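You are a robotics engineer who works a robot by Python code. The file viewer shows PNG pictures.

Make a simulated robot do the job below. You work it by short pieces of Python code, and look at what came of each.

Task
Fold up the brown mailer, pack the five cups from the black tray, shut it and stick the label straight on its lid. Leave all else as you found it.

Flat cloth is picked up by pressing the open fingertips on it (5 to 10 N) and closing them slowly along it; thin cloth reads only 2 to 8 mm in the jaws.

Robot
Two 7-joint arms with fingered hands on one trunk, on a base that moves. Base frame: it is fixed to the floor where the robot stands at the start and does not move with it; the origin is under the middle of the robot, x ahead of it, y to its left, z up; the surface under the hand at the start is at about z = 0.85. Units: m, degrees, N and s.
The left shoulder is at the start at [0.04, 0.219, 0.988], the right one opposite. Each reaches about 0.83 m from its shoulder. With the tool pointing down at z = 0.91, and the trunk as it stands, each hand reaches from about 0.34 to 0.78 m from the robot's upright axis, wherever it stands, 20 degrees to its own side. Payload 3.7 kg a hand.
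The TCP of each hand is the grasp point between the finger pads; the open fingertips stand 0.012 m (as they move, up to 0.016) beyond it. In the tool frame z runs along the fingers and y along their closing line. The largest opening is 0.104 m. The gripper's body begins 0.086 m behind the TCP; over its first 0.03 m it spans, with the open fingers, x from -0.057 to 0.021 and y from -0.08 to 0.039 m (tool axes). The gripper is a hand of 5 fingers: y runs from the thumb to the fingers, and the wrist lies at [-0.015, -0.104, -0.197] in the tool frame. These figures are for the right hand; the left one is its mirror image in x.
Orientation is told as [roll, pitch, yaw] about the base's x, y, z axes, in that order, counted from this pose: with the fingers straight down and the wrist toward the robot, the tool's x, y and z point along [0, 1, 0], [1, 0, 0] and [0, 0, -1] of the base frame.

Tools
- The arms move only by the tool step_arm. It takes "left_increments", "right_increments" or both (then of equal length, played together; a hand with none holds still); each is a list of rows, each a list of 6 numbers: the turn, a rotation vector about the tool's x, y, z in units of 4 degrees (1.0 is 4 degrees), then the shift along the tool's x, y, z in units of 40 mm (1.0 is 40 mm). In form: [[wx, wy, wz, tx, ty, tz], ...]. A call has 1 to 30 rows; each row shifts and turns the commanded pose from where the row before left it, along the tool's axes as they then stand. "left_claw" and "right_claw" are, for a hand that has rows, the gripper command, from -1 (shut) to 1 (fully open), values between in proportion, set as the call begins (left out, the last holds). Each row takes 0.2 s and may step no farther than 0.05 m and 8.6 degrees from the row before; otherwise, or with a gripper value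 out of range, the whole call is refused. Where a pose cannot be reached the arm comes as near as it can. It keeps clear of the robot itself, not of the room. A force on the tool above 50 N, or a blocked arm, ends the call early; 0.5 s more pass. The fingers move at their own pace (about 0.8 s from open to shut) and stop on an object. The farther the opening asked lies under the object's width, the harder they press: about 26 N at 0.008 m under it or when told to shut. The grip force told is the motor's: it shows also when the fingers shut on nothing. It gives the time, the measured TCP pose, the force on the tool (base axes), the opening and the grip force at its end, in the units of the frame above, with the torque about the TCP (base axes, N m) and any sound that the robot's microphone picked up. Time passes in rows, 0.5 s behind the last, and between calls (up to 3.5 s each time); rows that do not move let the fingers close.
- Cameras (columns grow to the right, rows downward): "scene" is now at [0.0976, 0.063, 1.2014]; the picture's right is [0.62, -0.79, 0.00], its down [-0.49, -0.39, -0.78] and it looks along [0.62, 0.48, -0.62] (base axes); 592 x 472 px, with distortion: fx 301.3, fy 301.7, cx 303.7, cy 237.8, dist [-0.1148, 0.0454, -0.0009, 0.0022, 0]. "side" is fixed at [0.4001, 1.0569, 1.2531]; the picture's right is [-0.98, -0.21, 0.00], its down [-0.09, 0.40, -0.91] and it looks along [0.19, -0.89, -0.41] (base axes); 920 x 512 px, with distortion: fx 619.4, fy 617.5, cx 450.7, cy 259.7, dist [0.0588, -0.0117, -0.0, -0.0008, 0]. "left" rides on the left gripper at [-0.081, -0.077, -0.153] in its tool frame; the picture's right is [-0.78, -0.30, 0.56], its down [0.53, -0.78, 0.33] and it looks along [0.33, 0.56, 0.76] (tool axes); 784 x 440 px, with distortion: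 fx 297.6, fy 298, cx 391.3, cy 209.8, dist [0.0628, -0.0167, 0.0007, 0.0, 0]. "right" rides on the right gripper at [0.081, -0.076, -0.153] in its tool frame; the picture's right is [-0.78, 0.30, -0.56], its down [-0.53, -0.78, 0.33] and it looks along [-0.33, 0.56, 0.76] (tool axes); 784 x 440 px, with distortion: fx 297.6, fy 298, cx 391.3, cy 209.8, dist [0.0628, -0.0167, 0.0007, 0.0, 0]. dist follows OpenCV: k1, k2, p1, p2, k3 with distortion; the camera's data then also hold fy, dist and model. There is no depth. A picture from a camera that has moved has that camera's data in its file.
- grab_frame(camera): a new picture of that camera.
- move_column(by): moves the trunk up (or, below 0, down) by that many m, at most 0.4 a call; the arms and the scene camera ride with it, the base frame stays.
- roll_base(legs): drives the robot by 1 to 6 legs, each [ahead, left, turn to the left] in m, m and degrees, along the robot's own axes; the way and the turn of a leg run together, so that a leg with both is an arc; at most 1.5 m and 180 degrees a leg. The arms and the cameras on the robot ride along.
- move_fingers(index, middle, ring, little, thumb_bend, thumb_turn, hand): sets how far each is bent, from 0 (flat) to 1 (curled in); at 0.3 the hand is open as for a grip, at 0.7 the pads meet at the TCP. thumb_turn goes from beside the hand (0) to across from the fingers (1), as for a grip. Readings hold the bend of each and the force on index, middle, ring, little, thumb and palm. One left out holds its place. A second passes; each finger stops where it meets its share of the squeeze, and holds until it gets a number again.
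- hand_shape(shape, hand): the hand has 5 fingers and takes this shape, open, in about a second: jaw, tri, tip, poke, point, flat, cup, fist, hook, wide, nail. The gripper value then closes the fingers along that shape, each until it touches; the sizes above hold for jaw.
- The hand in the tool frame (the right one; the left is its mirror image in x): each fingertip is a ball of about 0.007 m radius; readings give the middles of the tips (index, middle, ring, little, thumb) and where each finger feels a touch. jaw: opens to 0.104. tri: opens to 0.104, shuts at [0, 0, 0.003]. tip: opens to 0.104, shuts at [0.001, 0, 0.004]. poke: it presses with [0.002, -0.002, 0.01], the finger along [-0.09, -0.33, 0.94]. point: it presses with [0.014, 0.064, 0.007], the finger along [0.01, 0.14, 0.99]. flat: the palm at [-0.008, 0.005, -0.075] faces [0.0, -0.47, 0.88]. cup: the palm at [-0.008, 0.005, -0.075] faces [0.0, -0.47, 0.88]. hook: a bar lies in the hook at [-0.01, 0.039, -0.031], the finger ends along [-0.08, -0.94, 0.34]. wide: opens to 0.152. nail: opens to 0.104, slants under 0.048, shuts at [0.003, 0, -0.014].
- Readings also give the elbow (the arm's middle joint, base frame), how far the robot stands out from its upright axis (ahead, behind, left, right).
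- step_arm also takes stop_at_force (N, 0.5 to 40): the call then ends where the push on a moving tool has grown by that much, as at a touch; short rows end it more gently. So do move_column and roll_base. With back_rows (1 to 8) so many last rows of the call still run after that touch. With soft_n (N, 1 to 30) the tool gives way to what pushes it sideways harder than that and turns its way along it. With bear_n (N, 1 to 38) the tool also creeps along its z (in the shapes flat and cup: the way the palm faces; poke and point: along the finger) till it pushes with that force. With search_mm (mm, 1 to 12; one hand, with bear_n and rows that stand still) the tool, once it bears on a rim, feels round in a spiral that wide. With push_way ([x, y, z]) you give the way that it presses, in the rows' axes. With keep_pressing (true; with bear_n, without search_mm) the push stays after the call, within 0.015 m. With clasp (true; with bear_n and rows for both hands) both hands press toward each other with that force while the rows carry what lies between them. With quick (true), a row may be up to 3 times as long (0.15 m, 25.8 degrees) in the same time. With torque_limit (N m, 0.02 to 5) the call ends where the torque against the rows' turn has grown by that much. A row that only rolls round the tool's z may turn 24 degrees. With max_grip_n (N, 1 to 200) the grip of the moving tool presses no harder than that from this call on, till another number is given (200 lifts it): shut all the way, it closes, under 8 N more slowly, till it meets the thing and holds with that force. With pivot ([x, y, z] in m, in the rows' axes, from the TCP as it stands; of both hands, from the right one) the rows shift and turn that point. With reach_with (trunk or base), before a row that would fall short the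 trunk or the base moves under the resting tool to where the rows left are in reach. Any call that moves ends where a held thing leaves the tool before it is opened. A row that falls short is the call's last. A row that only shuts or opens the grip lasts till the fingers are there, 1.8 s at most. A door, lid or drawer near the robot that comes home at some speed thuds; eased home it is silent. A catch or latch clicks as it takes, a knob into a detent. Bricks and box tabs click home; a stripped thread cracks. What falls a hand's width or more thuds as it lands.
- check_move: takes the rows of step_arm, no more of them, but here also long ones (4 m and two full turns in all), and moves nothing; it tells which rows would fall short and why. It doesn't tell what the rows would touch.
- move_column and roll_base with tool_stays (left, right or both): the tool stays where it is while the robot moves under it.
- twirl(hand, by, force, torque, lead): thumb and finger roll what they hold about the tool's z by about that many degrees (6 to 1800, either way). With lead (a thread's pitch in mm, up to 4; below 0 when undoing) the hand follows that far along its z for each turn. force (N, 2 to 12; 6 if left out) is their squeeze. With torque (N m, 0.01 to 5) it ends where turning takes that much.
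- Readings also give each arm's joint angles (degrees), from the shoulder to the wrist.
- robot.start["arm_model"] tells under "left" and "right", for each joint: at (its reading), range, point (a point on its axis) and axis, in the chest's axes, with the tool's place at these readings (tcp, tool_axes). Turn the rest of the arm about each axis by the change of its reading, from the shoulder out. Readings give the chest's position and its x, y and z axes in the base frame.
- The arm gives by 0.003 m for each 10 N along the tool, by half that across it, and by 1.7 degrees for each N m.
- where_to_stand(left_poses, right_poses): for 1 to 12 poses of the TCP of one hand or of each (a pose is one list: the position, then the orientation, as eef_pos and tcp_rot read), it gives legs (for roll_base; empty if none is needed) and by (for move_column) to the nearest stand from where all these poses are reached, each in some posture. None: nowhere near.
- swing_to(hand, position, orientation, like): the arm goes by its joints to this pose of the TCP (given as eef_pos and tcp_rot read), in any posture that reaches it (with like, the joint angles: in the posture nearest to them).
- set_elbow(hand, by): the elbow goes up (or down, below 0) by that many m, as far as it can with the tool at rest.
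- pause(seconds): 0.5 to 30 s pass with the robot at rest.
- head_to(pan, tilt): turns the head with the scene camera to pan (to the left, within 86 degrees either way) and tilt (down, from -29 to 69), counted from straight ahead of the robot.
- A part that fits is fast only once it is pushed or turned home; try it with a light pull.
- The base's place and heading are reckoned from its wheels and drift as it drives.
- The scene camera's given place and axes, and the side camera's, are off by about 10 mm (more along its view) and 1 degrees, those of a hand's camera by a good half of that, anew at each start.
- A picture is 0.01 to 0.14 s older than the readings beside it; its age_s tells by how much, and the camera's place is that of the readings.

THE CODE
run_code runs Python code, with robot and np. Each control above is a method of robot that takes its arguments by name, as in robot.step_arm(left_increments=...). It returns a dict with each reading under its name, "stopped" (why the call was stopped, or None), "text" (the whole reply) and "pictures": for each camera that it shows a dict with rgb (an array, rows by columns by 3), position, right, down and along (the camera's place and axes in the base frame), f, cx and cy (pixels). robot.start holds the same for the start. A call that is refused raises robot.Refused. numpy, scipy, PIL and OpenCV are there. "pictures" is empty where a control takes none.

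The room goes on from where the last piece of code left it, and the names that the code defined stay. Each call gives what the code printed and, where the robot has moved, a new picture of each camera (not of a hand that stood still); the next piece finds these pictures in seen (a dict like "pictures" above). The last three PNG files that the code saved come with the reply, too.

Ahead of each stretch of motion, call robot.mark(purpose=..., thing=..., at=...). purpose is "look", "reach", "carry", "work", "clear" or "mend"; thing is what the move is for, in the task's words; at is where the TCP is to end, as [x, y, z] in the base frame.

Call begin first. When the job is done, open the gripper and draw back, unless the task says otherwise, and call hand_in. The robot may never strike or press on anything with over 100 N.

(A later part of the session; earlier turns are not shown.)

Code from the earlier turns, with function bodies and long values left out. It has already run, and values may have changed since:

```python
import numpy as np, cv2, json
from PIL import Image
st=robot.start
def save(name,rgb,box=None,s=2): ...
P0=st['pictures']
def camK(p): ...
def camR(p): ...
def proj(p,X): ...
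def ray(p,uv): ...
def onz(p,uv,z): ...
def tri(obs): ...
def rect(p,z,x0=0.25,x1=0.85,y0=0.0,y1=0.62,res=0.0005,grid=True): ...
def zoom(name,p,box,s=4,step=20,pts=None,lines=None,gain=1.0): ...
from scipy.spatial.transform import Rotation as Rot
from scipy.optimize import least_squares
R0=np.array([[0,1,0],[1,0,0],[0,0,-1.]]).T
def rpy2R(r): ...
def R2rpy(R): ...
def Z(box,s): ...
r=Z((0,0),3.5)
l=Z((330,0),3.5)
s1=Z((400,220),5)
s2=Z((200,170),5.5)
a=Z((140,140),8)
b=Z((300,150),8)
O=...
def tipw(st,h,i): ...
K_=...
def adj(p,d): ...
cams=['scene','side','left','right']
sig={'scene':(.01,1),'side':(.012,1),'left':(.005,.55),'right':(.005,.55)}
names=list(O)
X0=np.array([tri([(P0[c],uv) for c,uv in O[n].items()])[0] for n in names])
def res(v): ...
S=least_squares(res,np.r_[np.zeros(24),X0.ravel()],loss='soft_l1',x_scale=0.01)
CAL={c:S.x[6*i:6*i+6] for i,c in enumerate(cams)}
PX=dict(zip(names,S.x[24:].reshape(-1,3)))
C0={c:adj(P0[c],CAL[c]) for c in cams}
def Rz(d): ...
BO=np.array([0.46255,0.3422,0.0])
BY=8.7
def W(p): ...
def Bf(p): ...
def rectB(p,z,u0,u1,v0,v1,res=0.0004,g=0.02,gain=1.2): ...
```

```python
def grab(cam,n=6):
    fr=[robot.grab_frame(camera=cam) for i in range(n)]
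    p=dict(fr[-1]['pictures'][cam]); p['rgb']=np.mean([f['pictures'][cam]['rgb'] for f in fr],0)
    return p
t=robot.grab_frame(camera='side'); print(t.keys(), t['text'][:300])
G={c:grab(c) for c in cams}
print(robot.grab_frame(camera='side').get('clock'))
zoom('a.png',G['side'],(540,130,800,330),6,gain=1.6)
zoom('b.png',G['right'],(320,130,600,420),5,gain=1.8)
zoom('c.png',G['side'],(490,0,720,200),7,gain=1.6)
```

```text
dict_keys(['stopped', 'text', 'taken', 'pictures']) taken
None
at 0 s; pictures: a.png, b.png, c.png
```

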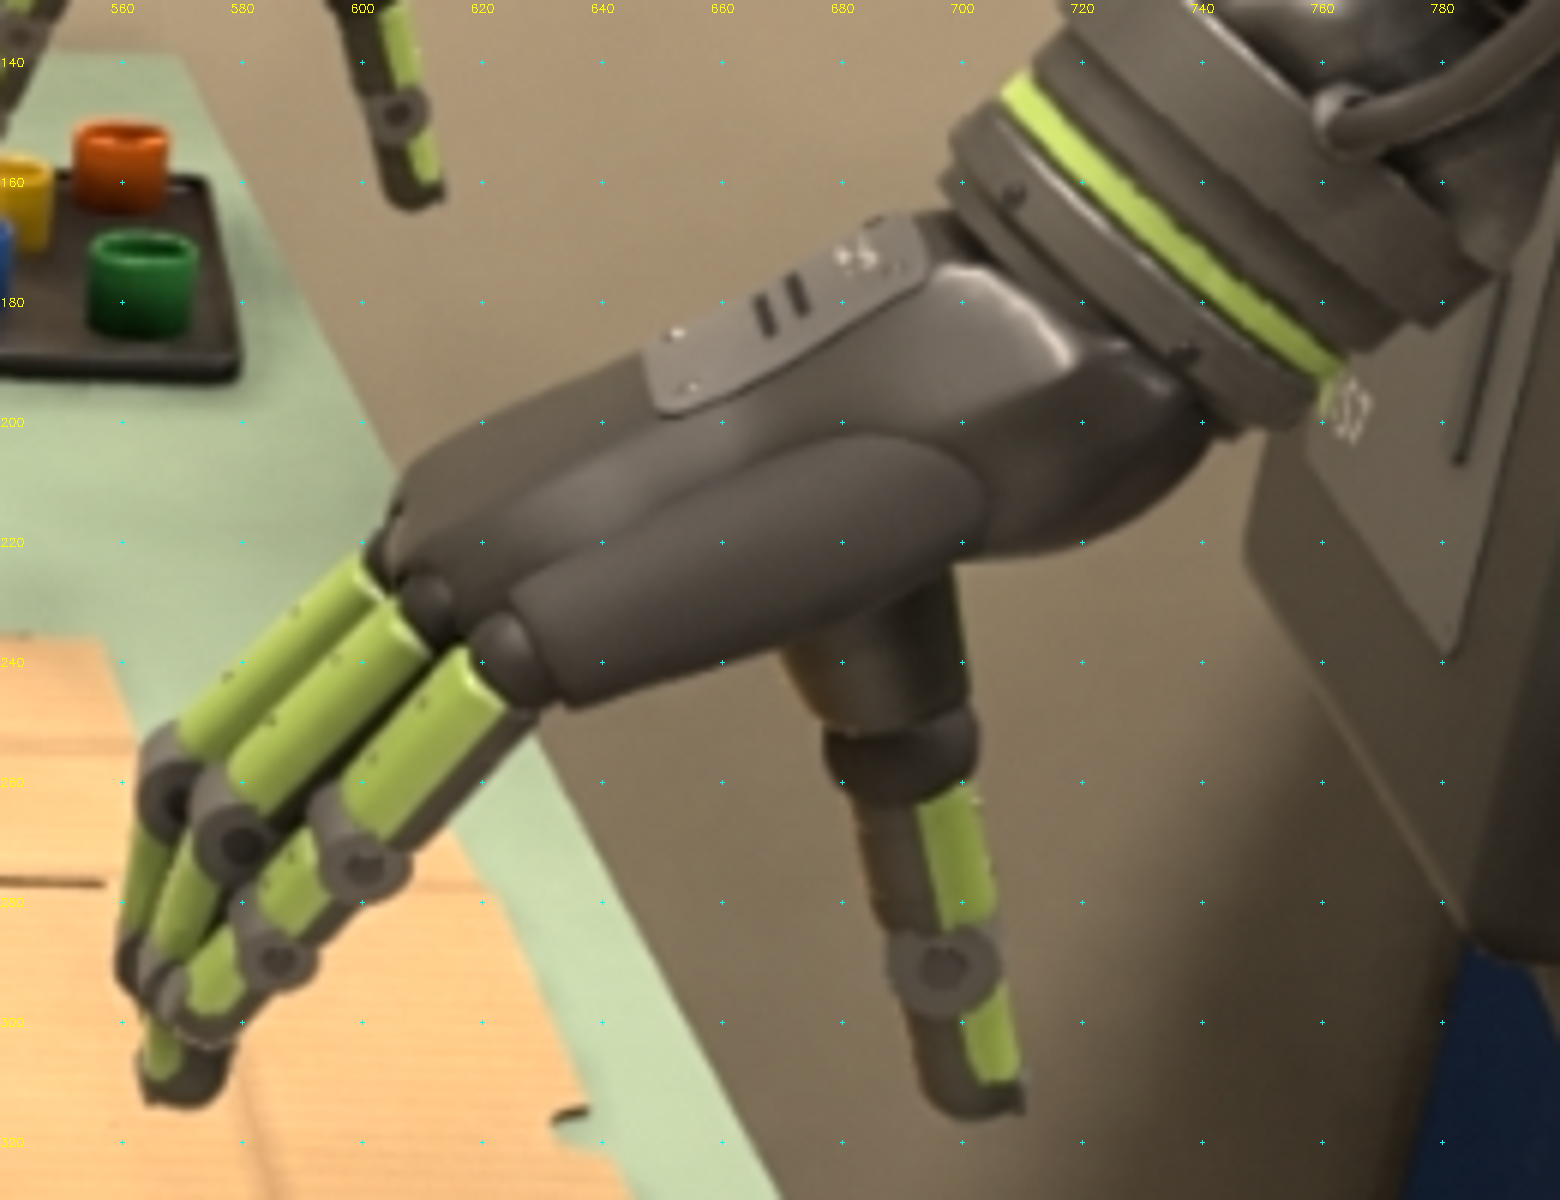

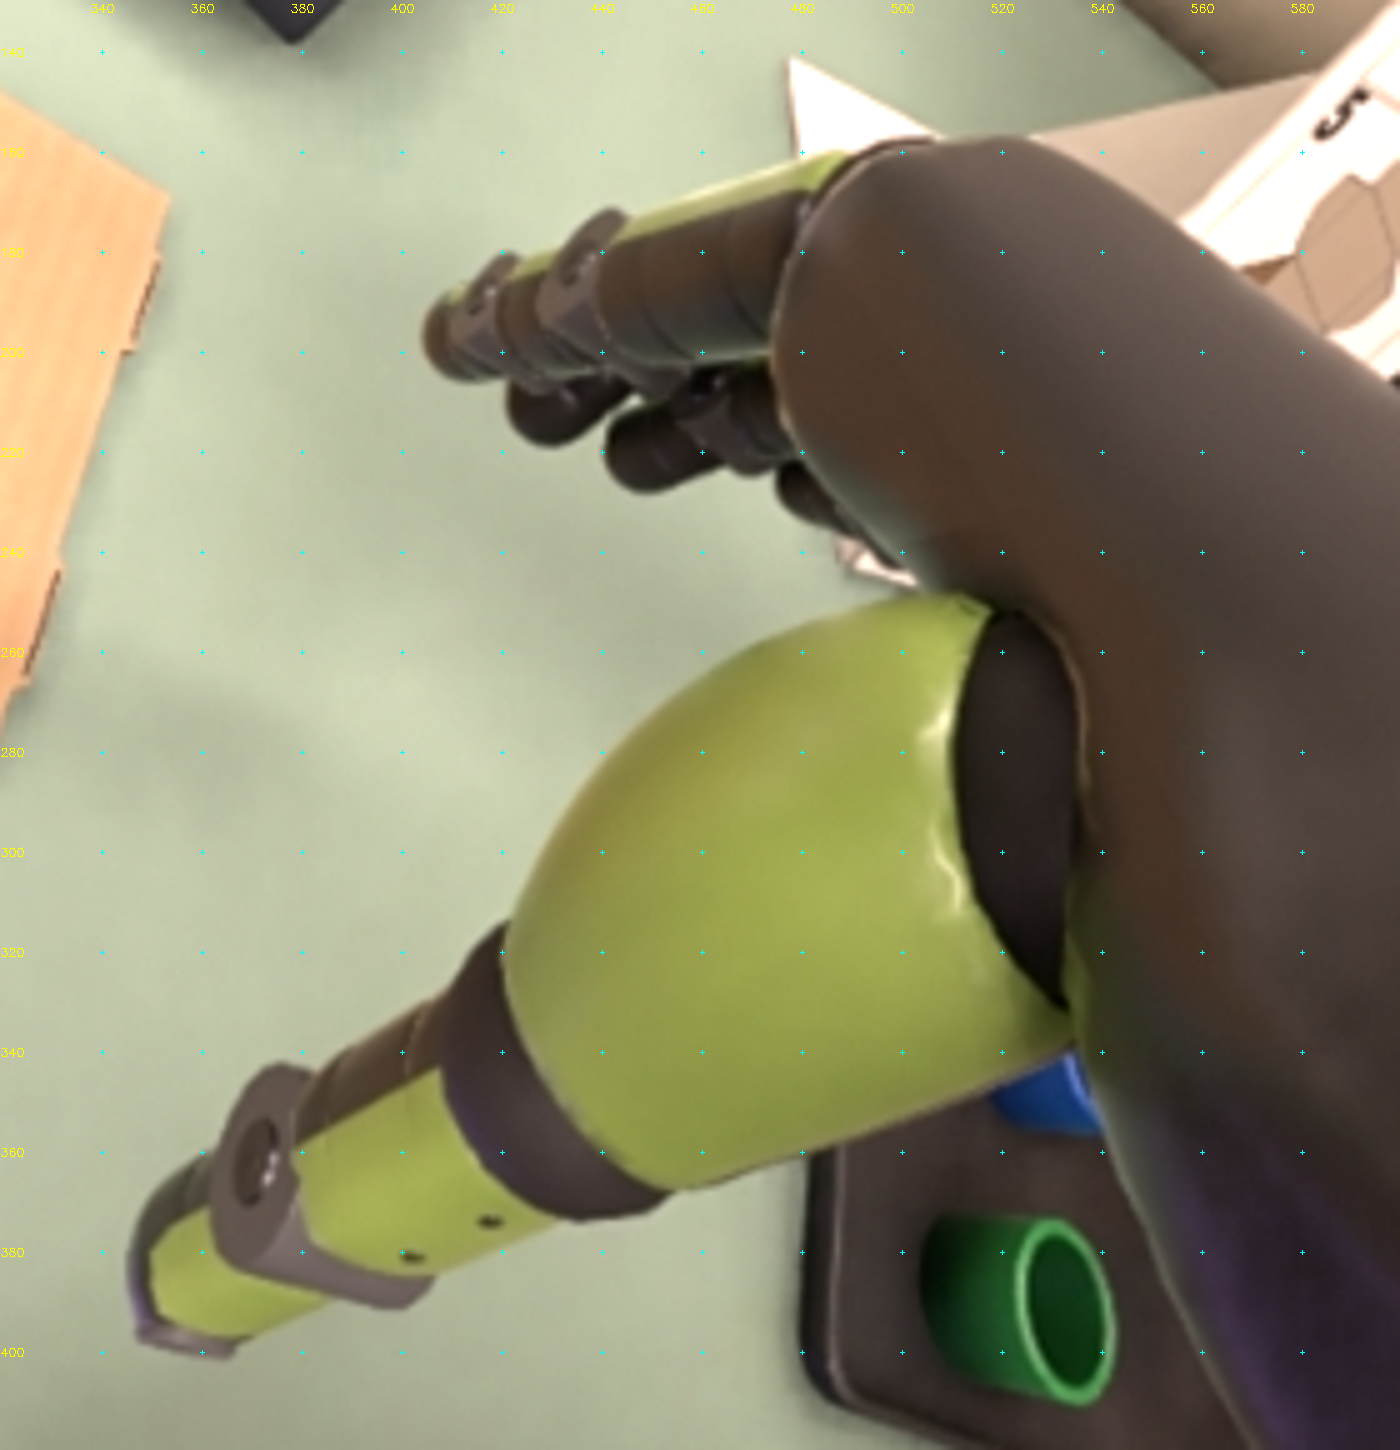

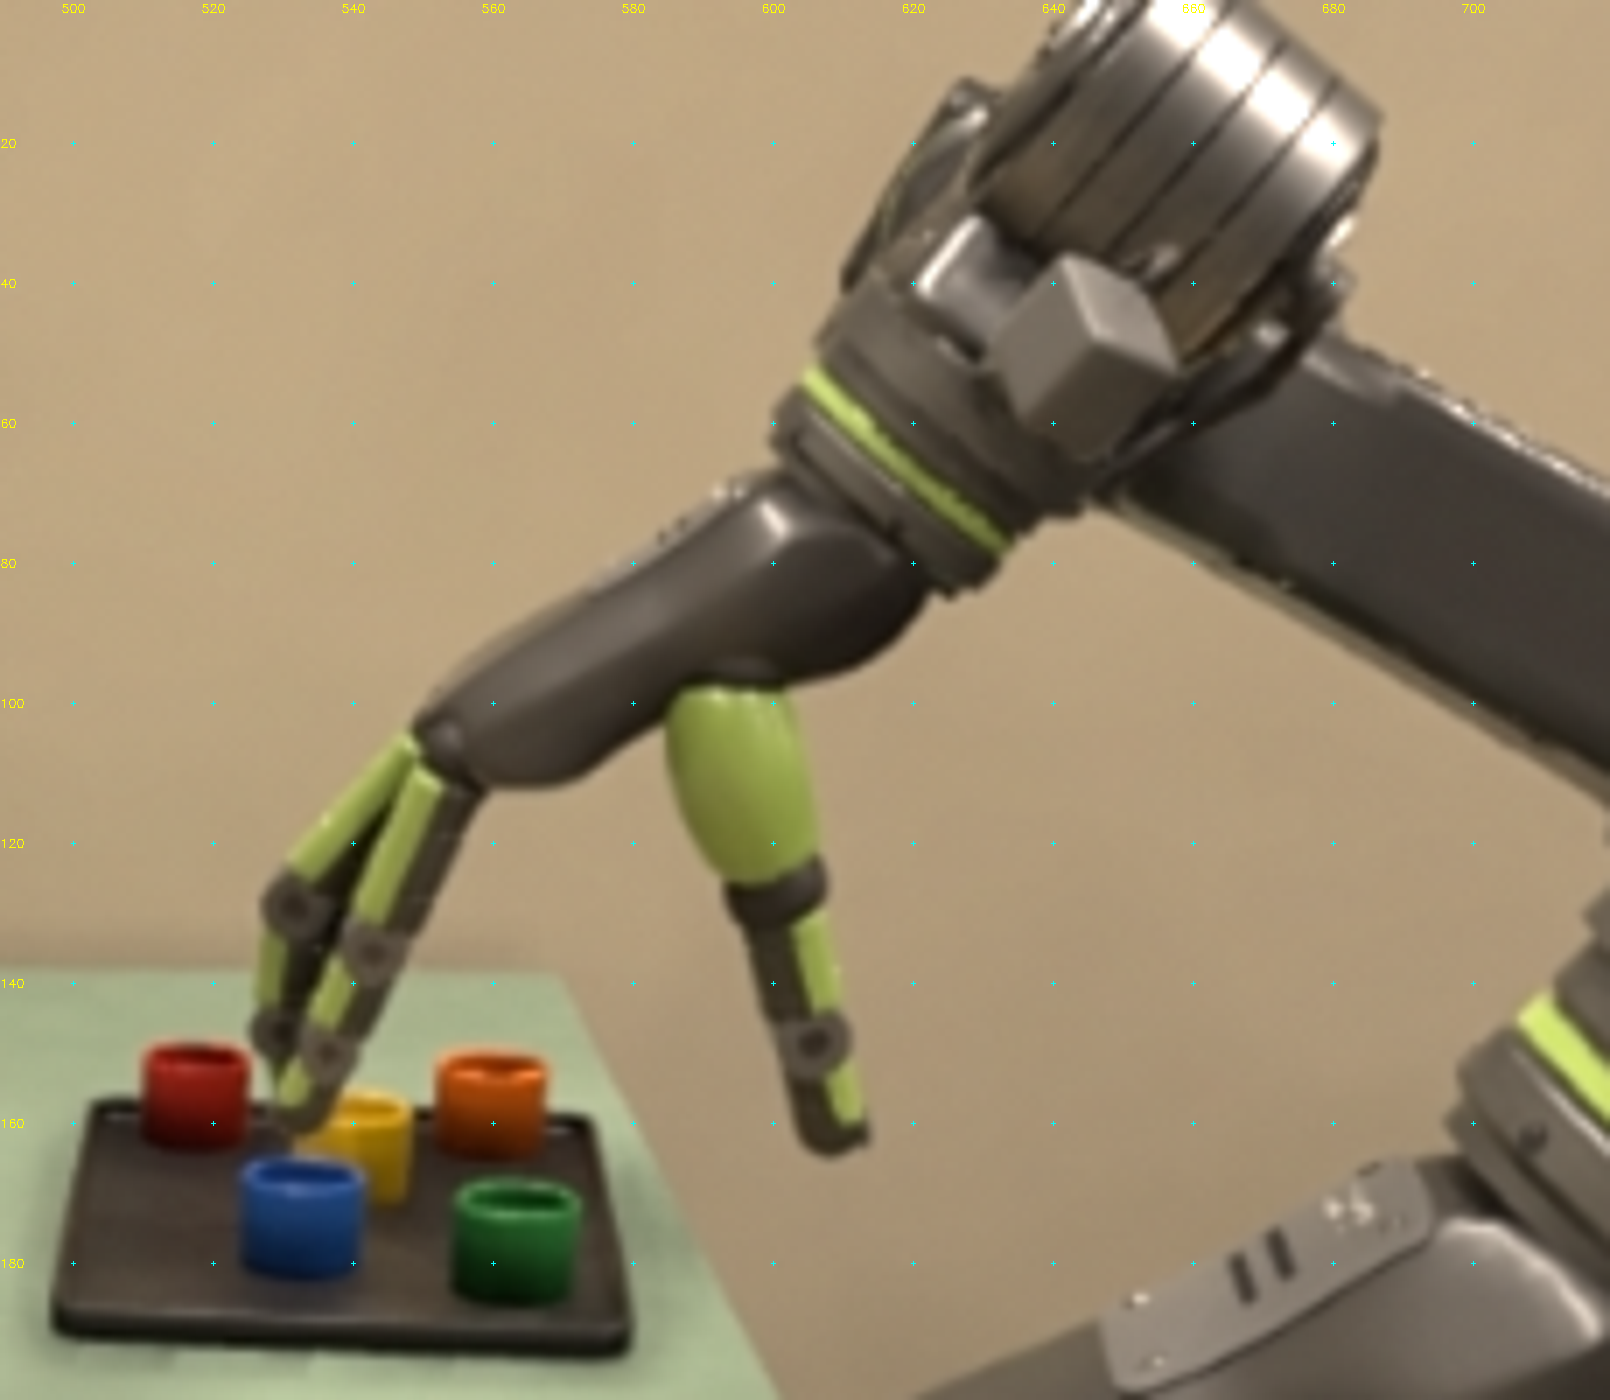

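```python
GC={c:adj(G[c],CAL[c]) for c in cams}
def onplane(p,uv,n,d):
    v=ray(p,uv); o=np.array(p['position']); n=np.array(n,float); t=(d-o@n)/(v@n); return o+v*t[:,None]
def toolpt(st,h,p,uv,xt):
    R=rpy2R(st[h+'_tcp_rot']); o=np.array(st[h+'_eef_pos']); n=R[:,0]
    return np.round(((onplane(p,uv,n,o@n+xt)[0]-o)@R)*1000,1)
c=Z((490,0),7)
for n,(X,Y),xt in [('iMCP',(460,770),.012),('iPIP',(375,955),.015),('iDIP',(330,1055),.014),('itip',(303,1108),.006),('mMCP',(440,742),-.008),('mPIP',(293,905),-.002),('mDIP',(275,1030),-.003),('tCMC',(740,680),0.005),('tMCP',(775,890),0.002),('tIP',(817,1042),.008),('ttip',(830,1125),0),('tnail',(868,1142),0),('flange',(880,500),-.015),('palm',(520,785),.015),('heel',(890,660),0),('back',(600,570),-.015)]:
    print(n,toolpt(st,'right',GC['side'],c(X,Y),xt))
c=Z((540,130),6)
for n,(X,Y),xt in [('lMCP',(510,655),.047),('lPIP',(362,865),.051),('lDIP',(278,960),.051),('ltip',(205,1005),.043),('rMCP',(425,605),.028),('rPIP',(240,843),.036),('mPIP',(180,795),.019),('tMCP',(900,750),0),('tIP',(942,968),.008),('ttip',(970,1072),0),('tnail',(1022,1112),0),('inail',(150,1103),-.006),('itip',(185,1065),-.006)]:
    print(n,toolpt(st,'left',GC['side'],c(X,Y),xt))
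print('leg feet',Bf(onz(GC['scene'],[[233,419],[214,406]],0.0)))
for z in (0.1,0.2,0.3): print(z,'base',np.round(onz(GC['right'],[[150,408],[215,418],[235,438],[60,425]],z),3).tolist(),np.round(onz(GC['left'],[[740,305],[783,275]],z),3).tolist())
Image.fromarray(np.clip(G['scene']['rgb']*2.2,0,255).astype(np.uint8)).resize((1184,944)).save('a.png')
zoom('b.png',G['side'],(660,200,920,512),4,gain=3)
zoom('c.png',G['right'],(0,340,300,440),4,gain=3)
```

```text
iMCP [ 12.   30.  -75.8]
iPIP [ 15.   45.6 -34.9]
iDIP [ 14.   54.3 -11.4]
itip [ 6.  60.3  3.4]
mMCP [ -8.   35.7 -78. ]
mPIP [ -2.   65.9 -41.5]
mDIP [ -3.   68.5 -12.2]
tCMC [  5.  -28.  -95.7]
tMCP [  2.  -40.1 -50.2]
tIP [  8.  -52.4 -18.2]
ttip [  0.  -57.6   2.6]
tnail [  0.  -66.3   6.1]
flange [ -15.   -53.8 -131. ]
palm [ 15.   16.7 -73.6]
heel [   0.  -59. -100.]
back [ -15.    4. -115.]
lMCP [ 47.   21.1 -80.6]
lPIP [ 51.   38.3 -47.7]
lDIP [ 51.   48.7 -31. ]
ltip [ 43.   58.6 -18.3]
rMCP [ 28.   32.3 -79.9]
rPIP [ 36.   55.5 -42.6]
mPIP [ 19.  65. -42.]
tMCP [  0.  -41.1 -51.1]
tIP [  8.  -51.  -18.8]
ttip [  0.  -59.4   2.8]
tnail [  0.  -68.    8.9]
inail [-6.  65.7 26.5]
itip [-6.  60.5 18.6]
leg feet [[-0.13763294  0.21459491  0.        ]
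 [-0.13553649  0.30860106  0.        ]]
0.1 base [[0.218, 0.083, 0.1], [0.235, -0.064, 0.1], [0.21, -0.135, 0.1], [0.152, 0.214, 0.1]] [[0.271, 0.174, 0.1], [0.295, 0.079, 0.1]]
0.2 base [[0.231, 0.088, 0.2], [0.246, -0.044, 0.2], [0.223, -0.109, 0.2], [0.171, 0.207, 0.2]] [[0.271, 0.199, 0.2], [0.292, 0.112, 0.2]]
0.3 base [[0.243, 0.094, 0.3], [0.257, -0.025, 0.3], [0.236, -0.082, 0.3], [0.19, 0.2, 0.3]] [[0.27, 0.223, 0.3], [0.29, 0.146, 0.3]]
at 0 s; pictures: a.png, b.png, c.png
```

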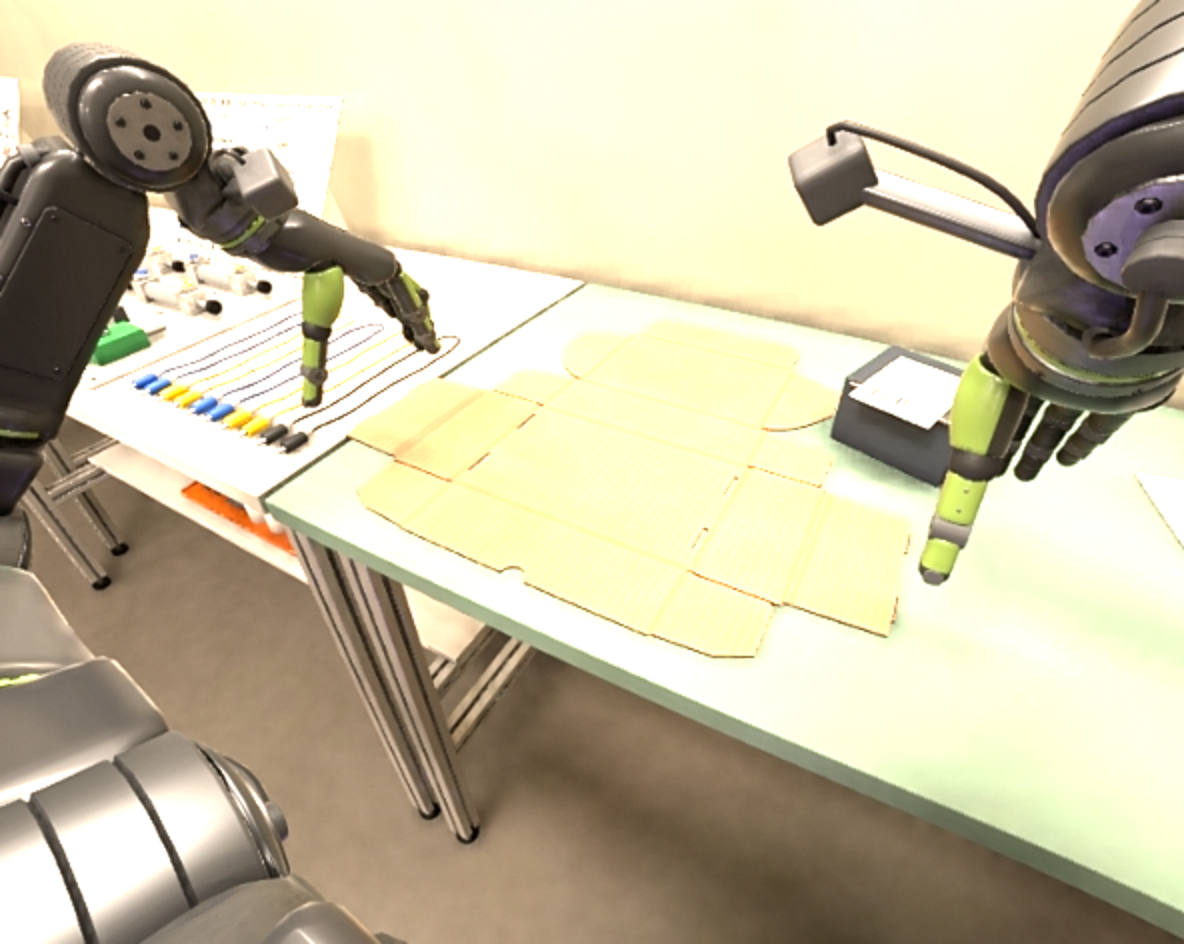

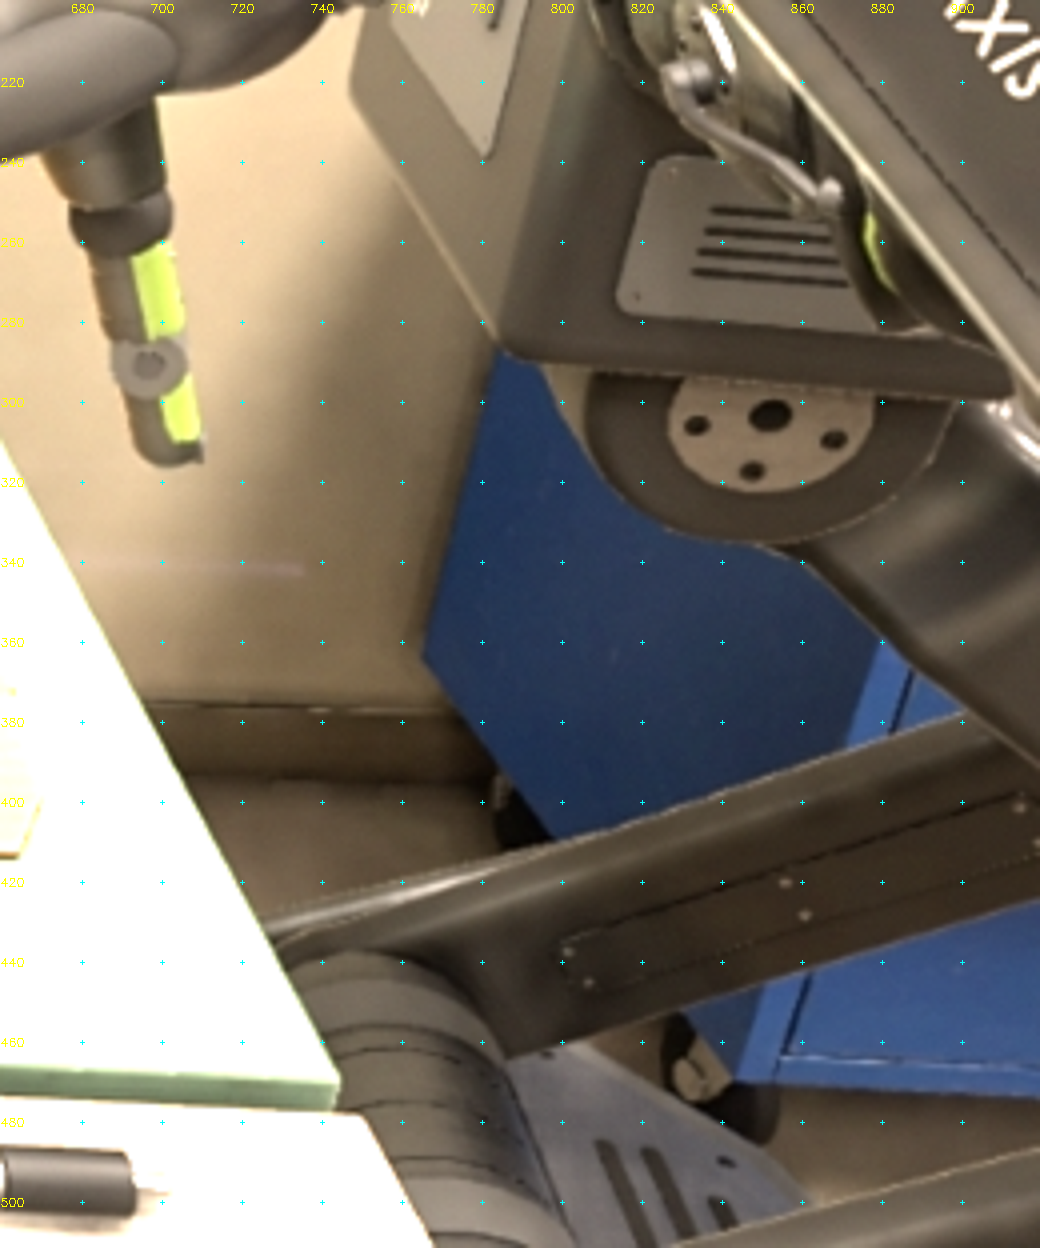

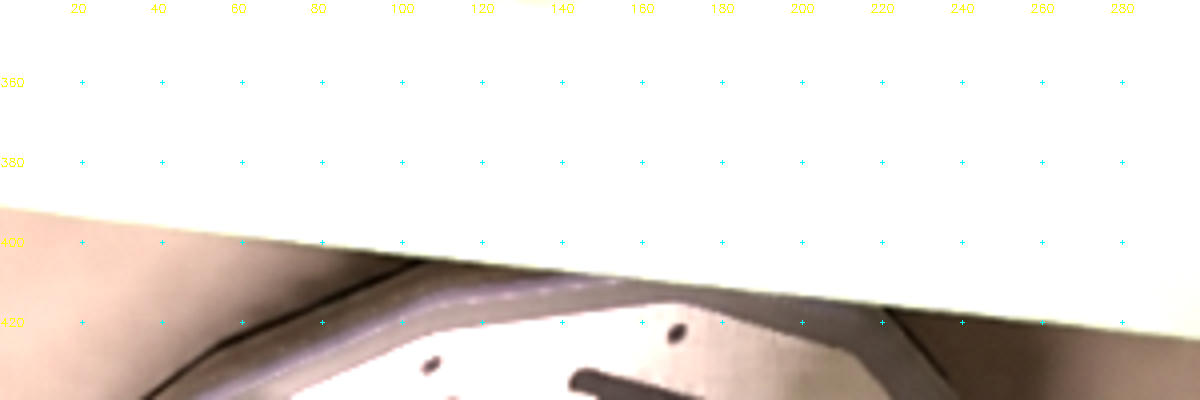

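```python
AM=st['arm_model']
def rodr(a,t):
    K=np.array([[0,-a[2],a[1]],[a[2],0,-a[0]],[-a[1],a[0],0]]); return np.eye(3)+np.sin(t)*K+(1-np.cos(t))*K@K
ARM={}
for h in ('left','right'):
    m=AM[h]; ax=np.array(m['axis'],float); ax/=np.linalg.norm(ax,axis=1,keepdims=True)
    U,_,Vt=np.linalg.svd(np.array(m['tool_axes'],float).T)
    ARM[h]=dict(at=np.array(m['at']),ax=ax,pt=np.array(m['point'],float),tcp=np.array(m['tcp'],float),R=U@Vt,rng=np.array(m['range'],float))
def fk(h,q):
    A=ARM[h]; R=np.eye(3); t=np.zeros(3); P=[];Ax=[]
    for i in range(7):
        P.append(R@A['pt'][i]+t); Ax.append(R@A['ax'][i])
        Ri=rodr(A['ax'][i],np.radians(q[i]-A['at'][i])); t=t+R@(A['pt'][i]-Ri@A['pt'][i]); R=R@Ri
    return R@A['tcp']+t,R@A['R'],np.array(P),np.array(Ax)
def ik(h,p,R,q0,it=60,null=0.0):
    A=ARM[h]; q=np.array(q0,float); lo,hi=A['rng'][:,0]+2,A['rng'][:,1]-2; mid=(lo+hi)/2; half=(hi-lo)/2
    for k in range(it):
        x,Rx,P,Ax=fk(h,q)
        e=np.r_[p-x,0.25*Rot.from_matrix(R@Rx.T).as_rotvec()]
        if np.linalg.norm(e)<2e-4 and (null==0 or k>12): break
        J=np.r_[np.cross(Ax,x-P).T,0.25*Ax.T]
        for rep in range(3):
            Jp=J.T@np.linalg.inv(J@J.T+1e-4*np.eye(6)); dq=Jp@e
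            blk=((q<=lo+1e-6)&(dq<0))|((q>=hi-1e-6)&(dq>0))
            if not blk.any(): break
            J[:,blk]=0
        if null and k<it-10: dq+=(np.eye(7)-Jp@J)@(-null*((q-mid)/half)**5)
        n=np.abs(dq).max(); dq*=min(1,0.3/max(n,1e-9))
        q=np.clip(q+np.degrees(dq),lo,hi)
    x,Rx,P,Ax=fk(h,q)
    return q,np.linalg.norm(np.r_[p-x,0.25*Rot.from_matrix(R@Rx.T).as_rotvec()]),P
rng=np.random.default_rng(0)
def iks(h,p,R,n=12):
    out=[]
    for i in range(n):
        q0=np.array([40,40,(60 if h=='left' else -60),90,0,0,0.])+rng.normal(size=7)*np.array([30,25,50,15,80,60,80])
        q,e,P=ik(h,p,R,np.clip(q0,ARM[h]['rng'][:,0]+5,ARM[h]['rng'][:,1]-5),null=0.1)
        if e<1e-3:
            mg=np.minimum(q-ARM[h]['rng'][:,0],ARM[h]['rng'][:,1]-q).min()
            out.append((mg,q,P))
    return sorted(out,key=lambda t:-t[0])
# orientation in the box frame: yaw about z, pitch>0 swings the finger direction forward (toward tool y), roll about the hand's ahead axis
def ori(yaw,pitch=0,roll=0): return Rz(yaw)@Rot.from_euler('x',roll,degrees=True).as_matrix()@Rot.from_euler('y',-pitch,degrees=True).as_matrix()@R0
TZ=0.849
def test(h,tip,R,tt=(0,0,0),su=-0.43,sv=0,up=0.18,lab=''):
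    p=np.array(tip,float)-R@np.array(tt,float)+np.array([-su,-sv,TZ-0.9872-up])
    s=iks(h,p,R)
    seen_=[];txt=''
    for mg,q,P in s:
        key=(q[5]>0,)
        if key in seen_: continue
        seen_.append(key); txt+='\n     mg %d q %s elbow z %.2f'%(mg,np.round(q).astype(int).tolist(),P[3,2]+0.9872+up-TZ)
    print(lab,h,txt or 'NO')
TH=(0,-0.06,0.002)
print(np.round(ori(90,45),2))
for up in (0.1,0.22):
  print('UP',up)
  test('right',(0.37,0,0.01),ori(0,0),up=up,lab='tuck scoop')
  test('right',(0.31,0,0.01),ori(0,-10),up=up,lab='tuck scoop slid')
  test('right',(-0.15,-0.04,0.01),ori(0,50),TH,up=up,lab='front scoop')
  test('right',(-0.15,-0.04,0.01),ori(35,50),TH,up=up,lab='front scoop yaw')
  test('right',(0,-0.276,0.01),ori(90,50),TH,up=up,lab='side scoop')
  test('right',(0,-0.276,0.01),ori(60,50),TH,up=up,lab='side scoop yaw60')
  test('right',(0,-0.118,0.03),ori(90,0),up=up,lab='side pinch')
  test('left',(0,0.05,0.01),ori(-70,20),up=up,lab='hold')
  test('right',(0.0,-0.0,0.29),ori(0,0),up=up,lab='lid top')
```

```text
[[-1.    0.    0.  ]
 [ 0.    0.71  0.71]
 [ 0.    0.71 -0.71]]
UP 0.1
tuck scoop right NO
tuck scoop slid right NO
front scoop right NO
front scoop yaw right NO
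side scoop right 
     mg 39 q [84, 67, -108, 82, 4, 75, 67] elbow z 0.22
     mg 19 q [26, 39, -1, 82, 126, -96, -71] elbow z 0.02
side scoop yaw60 right 
     mg 39 q [3, 47, 8, 105, 122, -58, -66] elbow z 0.02
     mg 39 q [72, 82, -95, 105, 15, 40, 58] elbow z 0.22
side pinch right 
     mg 39 q [67, 46, -62, 104, 99, -75, -37] elbow z 0.16
     mg 33 q [88, 50, -90, 105, -68, 60, 138] elbow z 0.23
hold left 
     mg 27 q [34, 37, -33, 116, 75, -64, -21] elbow z 0.03
     mg 15 q [22, 2, -3, 116, -125, 99, 143] elbow z -0.05
lid top right 
     mg 27 q [143, 16, -104, 98, -76, 79, -102] elbow z 0.48
     mg 25 q [145, 16, -107, 98, 106, -76, 77] elbow z 0.49
UP 0.22
tuck scoop right NO
tuck scoop slid right NO
front scoop right 
     mg 17 q [13, 27, -90, 127, -74, -92, 80] elbow z 0.07
     mg 2 q [-53, -21, -26, 127, 13, 9, -46] elbow z 0.17
front scoop yaw right 
     mg 11 q [-40, -3, -14, 133, 65, -28, -76] elbow z 0.10
     mg 11 q [-16, 37, -47, 133, 118, 23, -107] elbow z 0.10
side scoop right 
     mg 34 q [65, 58, -102, 66, 4, 80, 54] elbow z 0.27
     mg 10 q [22, 30, 3, 66, 113, -104, -88] elbow z 0.11
side scoop yaw60 right 
     mg 53 q [53, 72, -93, 90, 23, 48, 39] elbow z 0.29
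     mg 35 q [4, 21, 20, 90, 103, -79, -78] elbow z 0.07
side pinch right 
     mg 44 q [67, 47, -83, 99, 100, -55, -48] elbow z 0.27
     mg 42 q [78, 47, -98, 99, -73, 47, 130] elbow z 0.31
hold left 
     mg 38 q [27, 39, -44, 106, 76, -47, -36] elbow z 0.14
     mg 32 q [11, 10, -10, 106, -121, 79, 129] elbow z 0.06
lid top right 
     mg 27 q [117, 19, -93, 112, -101, 88, -87] elbow z 0.50
     mg 26 q [116, 19, -92, 112, 79, -89, 93] elbow z 0.49
at 0 s; pictures: none, as the robot has not moved
```

```python
FL=(0.01,0.106,-0.02); HK=(0.01,0.02,-0.012)
def mir(t): return (-t[0],t[1],t[2])
def best(h,tip,R,tt,su,sv,up,n=8):
    p=np.array(tip,float)-R@np.array(tt,float)+np.array([-su,-sv,TZ-0.9872-up])
    s=iks(h,p,R,n); o={}
    for mg,q,P in s:
        ez=P[3,2]+0.9872+up-TZ
        if ez<0.10: continue
        o.setdefault(q[5]>0,'%d/%.2f'%(mg,ez))
    return '%-9s %-9s'%(o.get(False,'-'),o.get(True,'-'))
poses=[('drag0','right',(0,-0.04,0.01),ori(80,10),(0,0,0)),('drag1','right',(-0.139,-0.04,0.01),ori(80,10),(0,0,0)),
('front0','left',(-0.205,0.05,-0.012),ori(-50,10),FL),('front1','left',(-0.11,0.05,0.05),ori(-50,10),FL),
('hook0','left',(0.24,0.06,0.01),ori(0,20),HK),('hook1','left',(-0.17,0.06,0.27),ori(-50,0),HK),
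('side0','left',(-0.2,0.19,-0.012),ori(-60,10),FL),('side0b','left',(-0.2,0.19,-0.012),ori(-80,10),FL),('side1','left',(-0.139,0.125,0.13),ori(-90,0),FL),('pinch','left',(-0.155,0.118,0.03),ori(-90,0),(0,0,0)),
('bear','left',(-0.03,0.17,0.04),ori(-90,0),FL),('cup','right',(-0.06,-0.72,0.02),ori(-20,0),(0,0,0)),('cupin','right',(-0.07,0.05,0.02),ori(60,0),(0,0,0))]
for su,up in [(-0.53,0.12),(-0.53,0.2),(-0.56,0.16)]:
    print('su',su,'up',up)
    for lab,h,tip,R,tt in poses: print('  %-8s'%lab,best(h,tip,R,tt,su,-0.02,up))
# cups, first estimate from the side camera
c=Z((490,0),7)
for n,(X,Y) in dict(red=(196,1055),orange=(492,1064),yellow=(355,1104),blue=(303,1173),green=(517,1192)).items():
    print(n,np.round(Bf(onz(GC['side'],[c(X,Y)],TZ+0.036)[0]),3))
print(np.round(Bf(tri([(GC['side'],c(517,1192)),(GC['right'],Z((320,130),5)(1067,1311))])[0]),4))
```

```text
su -0.53 up 0.12
  drag0    53/0.18   36/0.22  
  drag1    2/0.39    5/0.38   
  front0   -         -        
  front1   -         -        
  hook0    11/0.10   8/0.17   
  hook1    18/0.42   -        
  side0    3/0.38    14/0.31  
  side0b   -         30/0.26  
  side1    34/0.26   8/0.12   
  pinch    -         -        
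  bear     33/0.21   14/0.32  
  cup      51/0.21   16/0.33  
  cupin    42/0.25   13/0.21  
su -0.53 up 0.2
  drag0    48/0.19   39/0.20  
  drag1    33/0.17   21/0.10  
  front0   5/0.25    5/0.18   
  front1   10/0.18   -        
  hook0    24/0.23   11/0.23  
  hook1    9/0.26    9/0.25   
  side0    13/0.38   24/0.34  
  side0b   28/0.11   34/0.13  
  side1    15/0.17   31/0.23  
  pinch    -         30/0.13  
  bear     25/0.19   12/0.33  
  cup      45/0.18   16/0.24  
  cupin    41/0.20   13/0.25  
su -0.56 up 0.16
  drag0    42/0.15   6/0.35   
  drag1    36/0.16   21/0.33  
  front0   -         3/0.20   
  front1   12/0.26   3/0.18   
  hook0    -         -        
  hook1    18/0.27   -        
  side0    -         7/0.28   
  side0b   4/0.39    35/0.11  
  side1    14/0.39   40/0.29  
  pinch    -         33/0.16  
  bear     36/0.24   12/0.30  
  cup      38/0.26   -        
  cupin    37/0.16   4/0.21   
red [-0.021 -0.716  0.885]
orange [-0.118 -0.709  0.885]
yellow [-0.069 -0.657  0.885]
blue [-0.048 -0.577  0.885]
green [-0.11  -0.559  0.885]
[-0.1121 -0.5616  0.8832]
at 0 s; pictures: none, as the robot has not moved
```

```python
def sp1(a,p,q):
    p=p-a*(a@p); q=q-a*(a@q); return np.arctan2(a@np.cross(p,q),p@q)
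def sp2(a1,a2,p,q):
    d=a1@a2; al=(d*(a2@p)-a1@q)/(d*d-1); be=(d*(a1@q)-a2@p)/(d*d-1); cr=np.cross(a1,a2)
    g2=(p@p-al*al-be*be-2*al*be*d)/(cr@cr)
    if g2<0: return []
    return [(sp1(a1,c,q),sp1(a2,p,c)) for c in (al*a1+be*a2+s*np.sqrt(g2)*cr for s in (1,-1))]
for h in ARM:
    A=ARM[h]; A['S']=A['pt'][1].copy(); A['Wc']=A['pt'][5].copy(); A['wt']=(A['Wc']-A['tcp'])@A['R']
    q4=np.arange(2,144.1,0.5); A['q4']=q4
    A['w4']=np.array([A['pt'][3]+rodr(A['ax'][3],np.radians(q-A['at'][3]))@(A['Wc']-A['pt'][3])-A['S'] for q in q4]); A['d4']=np.linalg.norm(A['w4'],axis=1)
    print(h,A['d4'].max(),A['d4'][-1],q4[A['d4'].argmax()],A['wt'])
wrap=lambda a:(a+180)%360-180
def allik(h,p,R,step=6):
    A=ARM[h]; ax=A['ax']; w=p+R@A['wt']-A['S']; d=np.linalg.norm(w); k=A['d4'].argmax()
    if d>A['d4'][k] or d<A['d4'][-1]: return []
    q4=np.interp(d,A['d4'][k:][::-1],A['q4'][k:][::-1]); R4=rodr(ax[3],np.radians(q4-A['at'][3]))
    w4=A['pt'][3]+R4@(A['Wc']-A['pt'][3])-A['S']; out=[]
    for q3 in np.arange(-144,145,step):
        R3=rodr(ax[2],np.radians(q3-A['at'][2]))
        for t1,t2 in sp2(ax[0],ax[1],R3@w4,w):
            q1=wrap(np.degrees(t1)+A['at'][0]); q2=wrap(np.degrees(t2)+A['at'][1])
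            if not(-66<q1<170 and -23<q2<147): continue
            R12=rodr(ax[0],t1)@rodr(ax[1],t2); Rw=(R12@R3@R4).T@R@A['R'].T
            el=A['S']+R12@R3@(A['pt'][3]-A['S'])
            for t5,t6 in sp2(ax[4],ax[5],ax[6],Rw@ax[6]):
                R56=rodr(ax[4],t5)@rodr(ax[5],t6); t7=sp1(ax[6],ax[5],R56.T@Rw@ax[5])
                q=np.array([q1,q2,q3,q4]+[wrap(np.degrees(t)+a0) for t,a0 in zip((t5,t6,t7),A['at'][4:])])
                mg=np.minimum(q-A['rng'][:,0],A['rng'][:,1]-q).min()
                if mg>0: out.append((mg,q,el))
    return sorted(out,key=lambda t:-t[0])
def best(h,tip,R,tt,su,sv,up,full=False):
    p=np.array(tip,float)-R@np.array(tt,float)+np.array([-su,-sv,TZ-0.9872-up]); o={}
    for mg,q,el in allik(h,p,R):
        ez=el[2]+0.9872+up-TZ
        if ez<0.10 or abs(el[1])<0.2: continue
        o.setdefault(q[5]>0,('%d/%.2f'%(mg,ez))+(str(np.round(q).astype(int).tolist()) if full else ''))
    return '%-9s %-9s'%(o.get(False,'-'),o.get(True,'-'))
for su,up in [(-0.53,0.14),(-0.53,0.23),(-0.57,0.18)]:
    print('su',su,'up',up)
    for lab,h,tip,R,tt in poses: print('  %-8s'%lab,best(h,tip,R,tt,su,-0.02,up,True))
```

```text
left 0.6112360434003168 0.22773897535905452 7.5 [ 0.01501232 -0.10448538 -0.19726816]
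right 0.6112353640866774 0.2277842969971033 7.5 [-0.01505162 -0.10441801 -0.19730194]
su -0.53 up 0.14
  drag0    53/0.21[75, 30, -84, 80, 108, -48, -44] 42/0.26[87, 30, -102, 80, -55, 39, 129]
  drag1    28/0.29[95, 41, -114, 115, 94, -23, -13] 15/0.35[108, 34, -132, 115, -67, 9, 155]
  front0   -         -        
  front1   4/0.32[111, 66, -138, 139, 33, -26, 54] 4/0.32[111, 66, -138, 139, -147, 26, -126]
  hook0    30/0.20[76, 8, -90, 43, 31, -40, 66] 27/0.24[84, 6, -114, 43, -137, 34, -102]
  hook1    15/0.47[152, 48, -120, 128, 119, -49, 22] 15/0.46[147, 50, -114, 128, -64, 53, -155]
  side0    16/0.27[91, 103, -126, 127, 116, -29, -67] 16/0.27[91, 103, -126, 127, -64, 29, 113]
  side0b   31/0.14[-21, 62, 12, 112, 106, -73, -73] 31/0.27[83, 91, -114, 112, -46, 46, 89]
  side1    34/0.31[110, 72, -108, 110, 127, -68, -60] 34/0.31[110, 72, -108, 110, -53, 68, 120]
  pinch    27/0.31[101, 57, -114, 117, 115, -44, -46] 27/0.31[101, 57, -114, 117, -65, 44, 134]
  bear     40/0.24[78, 58, -84, 76, 121, -75, -78] 45/0.28[90, 57, -102, 76, -50, 69, 98]
  cup      50/0.27[84, 79, -96, 52, 103, -43, -10] 43/0.27[88, 30, 102, 52, 120, 65, 107]
  cupin    42/0.23[81, 20, -90, 98, 68, -53, 23] 25/0.35[105, 14, -120, 98, -100, 29, -147]
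su -0.53 up 0.23
  drag0    50/0.26[69, 27, -90, 71, 114, -41, -56] 49/0.28[73, 27, -96, 71, -60, 38, 122]
  drag1    36/0.30[76, 40, -108, 108, 84, -22, -17] 29/0.10[22, 24, -36, 108, -118, 72, 143]
  front0   11/0.30[66, 64, -132, 133, -29, -35, 85] 11/0.30[66, 64, -132, 133, 151, 35, -95]
  front1   14/0.35[88, 62, -132, 130, 3, -24, 71] 14/0.28[47, 68, -84, 130, -148, 31, -149]
  hook0    -         -        
  hook1    6/0.58[152, 42, -138, 137, 100, -29, 34] 6/0.58[152, 42, -138, 137, -80, 29, -146]
  side0    28/0.15[-33, 38, 18, 115, 84, -65, -68] 28/0.35[59, 88, -114, 115, -21, 14, 66]
  side0b   43/0.26[-8, 72, -24, 101, 118, -51, -91] 43/0.33[57, 81, -102, 101, -37, 38, 72]
  side1    35/0.37[95, 72, -108, 109, 122, -58, -67] 35/0.37[95, 72, -108, 109, -58, 58, 113]
  pinch    32/0.35[87, 54, -114, 111, 108, -37, -50] 32/0.35[87, 54, -114, 111, -72, 37, 130]
  bear     44/0.29[65, 54, -78, 70, 117, -70, -85] 50/0.32[75, 54, -96, 70, -52, 64, 91]
  cup      41/0.33[72, 72, -102, 43, 123, -31, -22] 36/0.30[76, 32, 108, 43, 128, 58, 107]
  cupin    41/0.25[68, 18, -90, 92, 58, -49, 19] 27/0.36[91, 13, -120, 92, -116, 27, -142]
su -0.57 up 0.18
  drag0    46/0.23[73, 23, -84, 63, 114, -50, -57] 46/0.24[76, 23, -90, 63, -60, 47, 121]
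  drag1    40/0.27[80, 39, -102, 103, 98, -30, -27] 27/0.32[93, 35, -120, 103, -66, 18, 145]
  front0   7/0.29[84, 64, -138, 136, -13, -31, 80] 7/0.20[15, 69, -60, 136, -156, 34, -153]
  front1   15/0.32[95, 63, -126, 128, 34, -23, 48] 15/0.32[95, 63, -126, 128, -146, 23, -132]
  hook0    -         -        
  hook1    18/0.51[146, 45, -126, 125, 113, -42, 20] 18/0.43[121, 52, -96, 125, -80, 60, -153]
  side0    26/0.31[78, 90, -120, 117, 132, -21, -80] 26/0.31[78, 90, -120, 117, -48, 21, 100]
  side0b   43/0.23[7, 74, -30, 101, 119, -56, -84] 43/0.29[67, 81, -102, 101, -41, 44, 84]
  side1    43/0.31[83, 67, -84, 101, 120, -71, -62] 43/0.33[98, 67, -102, 101, -55, 66, 115]
  pinch    38/0.32[90, 52, -108, 105, 115, -46, -52] 38/0.32[90, 52, -108, 105, -65, 46, 128]
  bear     39/0.27[75, 48, -84, 60, 122, -76, -86] 44/0.29[85, 48, -102, 60, -46, 70, 90]
  cup      32/0.30[85, 66, -114, 34, 127, -37, -23] 32/0.26[77, 34, 96, 34, 129, 60, 120]
  cupin    39/0.25[76, 17, -90, 86, 70, -49, 13] 12/0.37[101, 9, -126, 86, -88, 22, -160]
at 0 s; pictures: none, as the robot has not moved
```

```python
robot.mark(purpose='look',thing='floor beside the robot',at=list(st['right_eef_pos']))
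S_=robot.head_to(pan=86,tilt=45)
print(S_['text'])
```

```text
clock: 1.6
left_eef_pos: [0.3428, 0.4936, 0.9667]
left_tcp_rot: [0.0, 0.0, 0.0]
left_ft_force: [0.1, -0.1, 0.6]
left_ft_torque: [-0.01, 0.0, -0.02]
left_opening: 0.1037
left_grip_force: 0.1
left_shape: jaw
left_bend: [0.3, 0.3, 0.3, 0.3, 0.3, 0.97]
left_finger forces: [0.1, 0.0, 0.0, 0.0, 0.0, 0.0]
left_fingertips: [[-0.006, 0.0583, 0.0034], [0.0109, 0.0589, 0.0036], [0.0284, 0.0594, 0.0005], [0.0429, 0.0576, -0.0185], [0.0001, -0.0588, 0.0021]]
left_joint angles: [-21.3, 80.9, 66.8, 108.1, 88.0, -99.2, 9.7]
left_elbow: [0.0371, 0.5341, 0.9545]
right_eef_pos: [0.4209, 0.0563, 0.9886]
right_tcp_rot: [-0.1, -0.1, 0.0]
right_ft_force: [0.0, 0.2, 0.2]
right_ft_torque: [0.02, -0.03, -0.01]
right_opening: 0.1034
right_grip_force: 0.1
right_shape: jaw
right_bend: [0.3, 0.3, 0.3, 0.3, 0.3, 0.97]
right_finger forces: [0.0, 0.0, 0.0, 0.0, 0.0, 0.0]
right_fingertips: [[0.0058, 0.0588, 0.0026], [-0.0112, 0.0585, 0.0035], [-0.0283, 0.0588, 0.0003], [-0.0424, 0.0571, -0.0193], [0.0002, -0.0588, 0.0025]]
right_joint angles: [116.3, 8.9, -79.8, 98.7, -99.3, 99.8, -91.9]
right_elbow: [0.3207, -0.2491, 1.1328]
trunk travel left (down, up): [-0.225, 0.246]
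robot x, y, heading: [-0.0039, -0.0021, -0.1]
stands out: [0.498, 0.428, 0.594, 0.3]
chest position: [0.001, 0.0026, 0.9872]
chest axes: [[1.0, 0.0, -0.0004], [0.0, 1.0, -0.0024], [0.0004, 0.0024, 1.0]]
head pan, tilt: [86.0, 45.1]
at 2 s; pictures: scene, side
```

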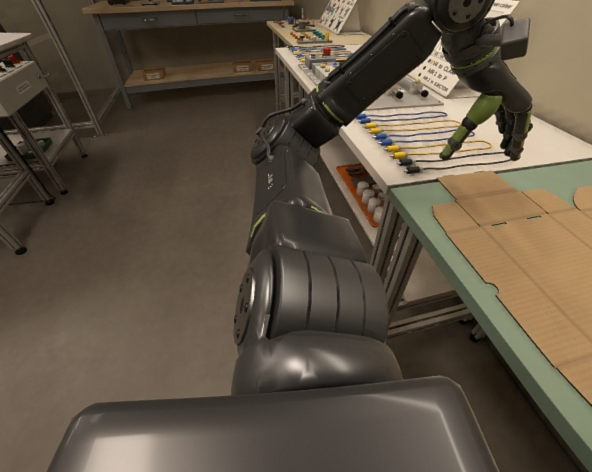

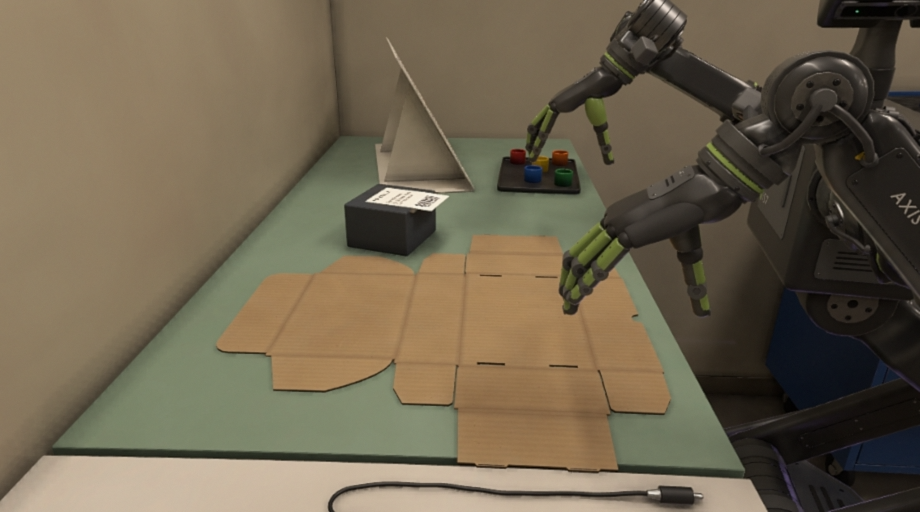

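```python
print(onz(adj(seen['scene'],CAL['scene']),[[20,250],[48,203]],0))
tg=W([-0.58,-0.02,0]); d=(tg-np.array([-0.0039,-0.0021,0]))@Rz(-0.1+4.4)
robot.mark(purpose='reach',thing='brown mailer',at=[0.30,0.36,1.14])
S_=robot.move_column(by=0.16); print(S_['stopped'],S_['clock'])
S_=robot.roll_base(legs=[[float(d[0]),float(d[1]),8.8]]); print(S_['stopped'],S_['clock'],tg)
robot.mark(purpose='look',thing='folding card and black tray',at=list(S_['right_eef_pos']))
S_=robot.head_to(pan=-36,tilt=30)
print(S_['text'])
```

```text
[[-1.49497616  1.3407695   0.        ]
 [-1.56598351  1.78719533  0.        ]]
None 4.1
None 6.5 [-0.10775124  0.23469885  0.        ]
clock: 8.9
left_eef_pos: [0.1559, 0.7708, 1.1273]
left_tcp_rot: [-0.1, 0.0, 9.3]
left_ft_force: [0.7, 0.3, -0.1]
left_ft_torque: [0.0, 0.05, 0.01]
left_opening: 0.1037
left_grip_force: 0.0
left_shape: jaw
left_bend: [0.3, 0.3, 0.3, 0.3, 0.3, 0.97]
left_finger forces: [0.0, 0.0, 0.0, 0.0, 0.0, 0.0]
left_fingertips: [[-0.006, 0.0583, 0.0034], [0.0109, 0.0589, 0.0036], [0.0284, 0.0594, 0.0005], [0.0429, 0.0576, -0.0185], [0.0001, -0.0588, 0.0021]]
left_joint angles: [-21.2, 80.8, 66.9, 108.0, 88.0, -99.3, 9.6]
left_elbow: [-0.1559, 0.7626, 1.115]
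right_eef_pos: [0.3039, 0.354, 1.1485]
right_tcp_rot: [-0.1, 0.1, 9.3]
right_ft_force: [-0.9, 0.3, -0.3]
right_ft_torque: [0.0, -0.04, 0.01]
right_opening: 0.1034
right_grip_force: 0.1
right_shape: jaw
right_bend: [0.3, 0.3, 0.3, 0.3, 0.3, 0.97]
right_finger forces: [0.0, 0.0, 0.0, 0.0, 0.0, 0.1]
right_fingertips: [[0.0058, 0.0588, 0.0026], [-0.0112, 0.0585, 0.0035], [-0.0283, 0.0588, 0.0003], [-0.0424, 0.0571, -0.0193], [0.0002, -0.0588, 0.0025]]
right_joint angles: [116.2, 8.8, -79.6, 98.6, -99.3, 100.0, -91.9]
right_elbow: [0.2537, 0.0357, 1.2895]
trunk travel left (down, up): [-0.385, 0.087]
robot x, y, heading: [-0.1017, 0.2283, 9.3]
stands out: [0.499, 0.354, 0.595, 0.299]
chest position: [-0.1025, 0.2318, 1.1478]
chest axes: [[0.987, 0.1608, -0.0011], [-0.1608, 0.987, -0.0023], [0.0007, 0.0025, 1.0]]
head pan, tilt: [-35.9, 30.1]
at 9 s; pictures: scene, right, left, side
```

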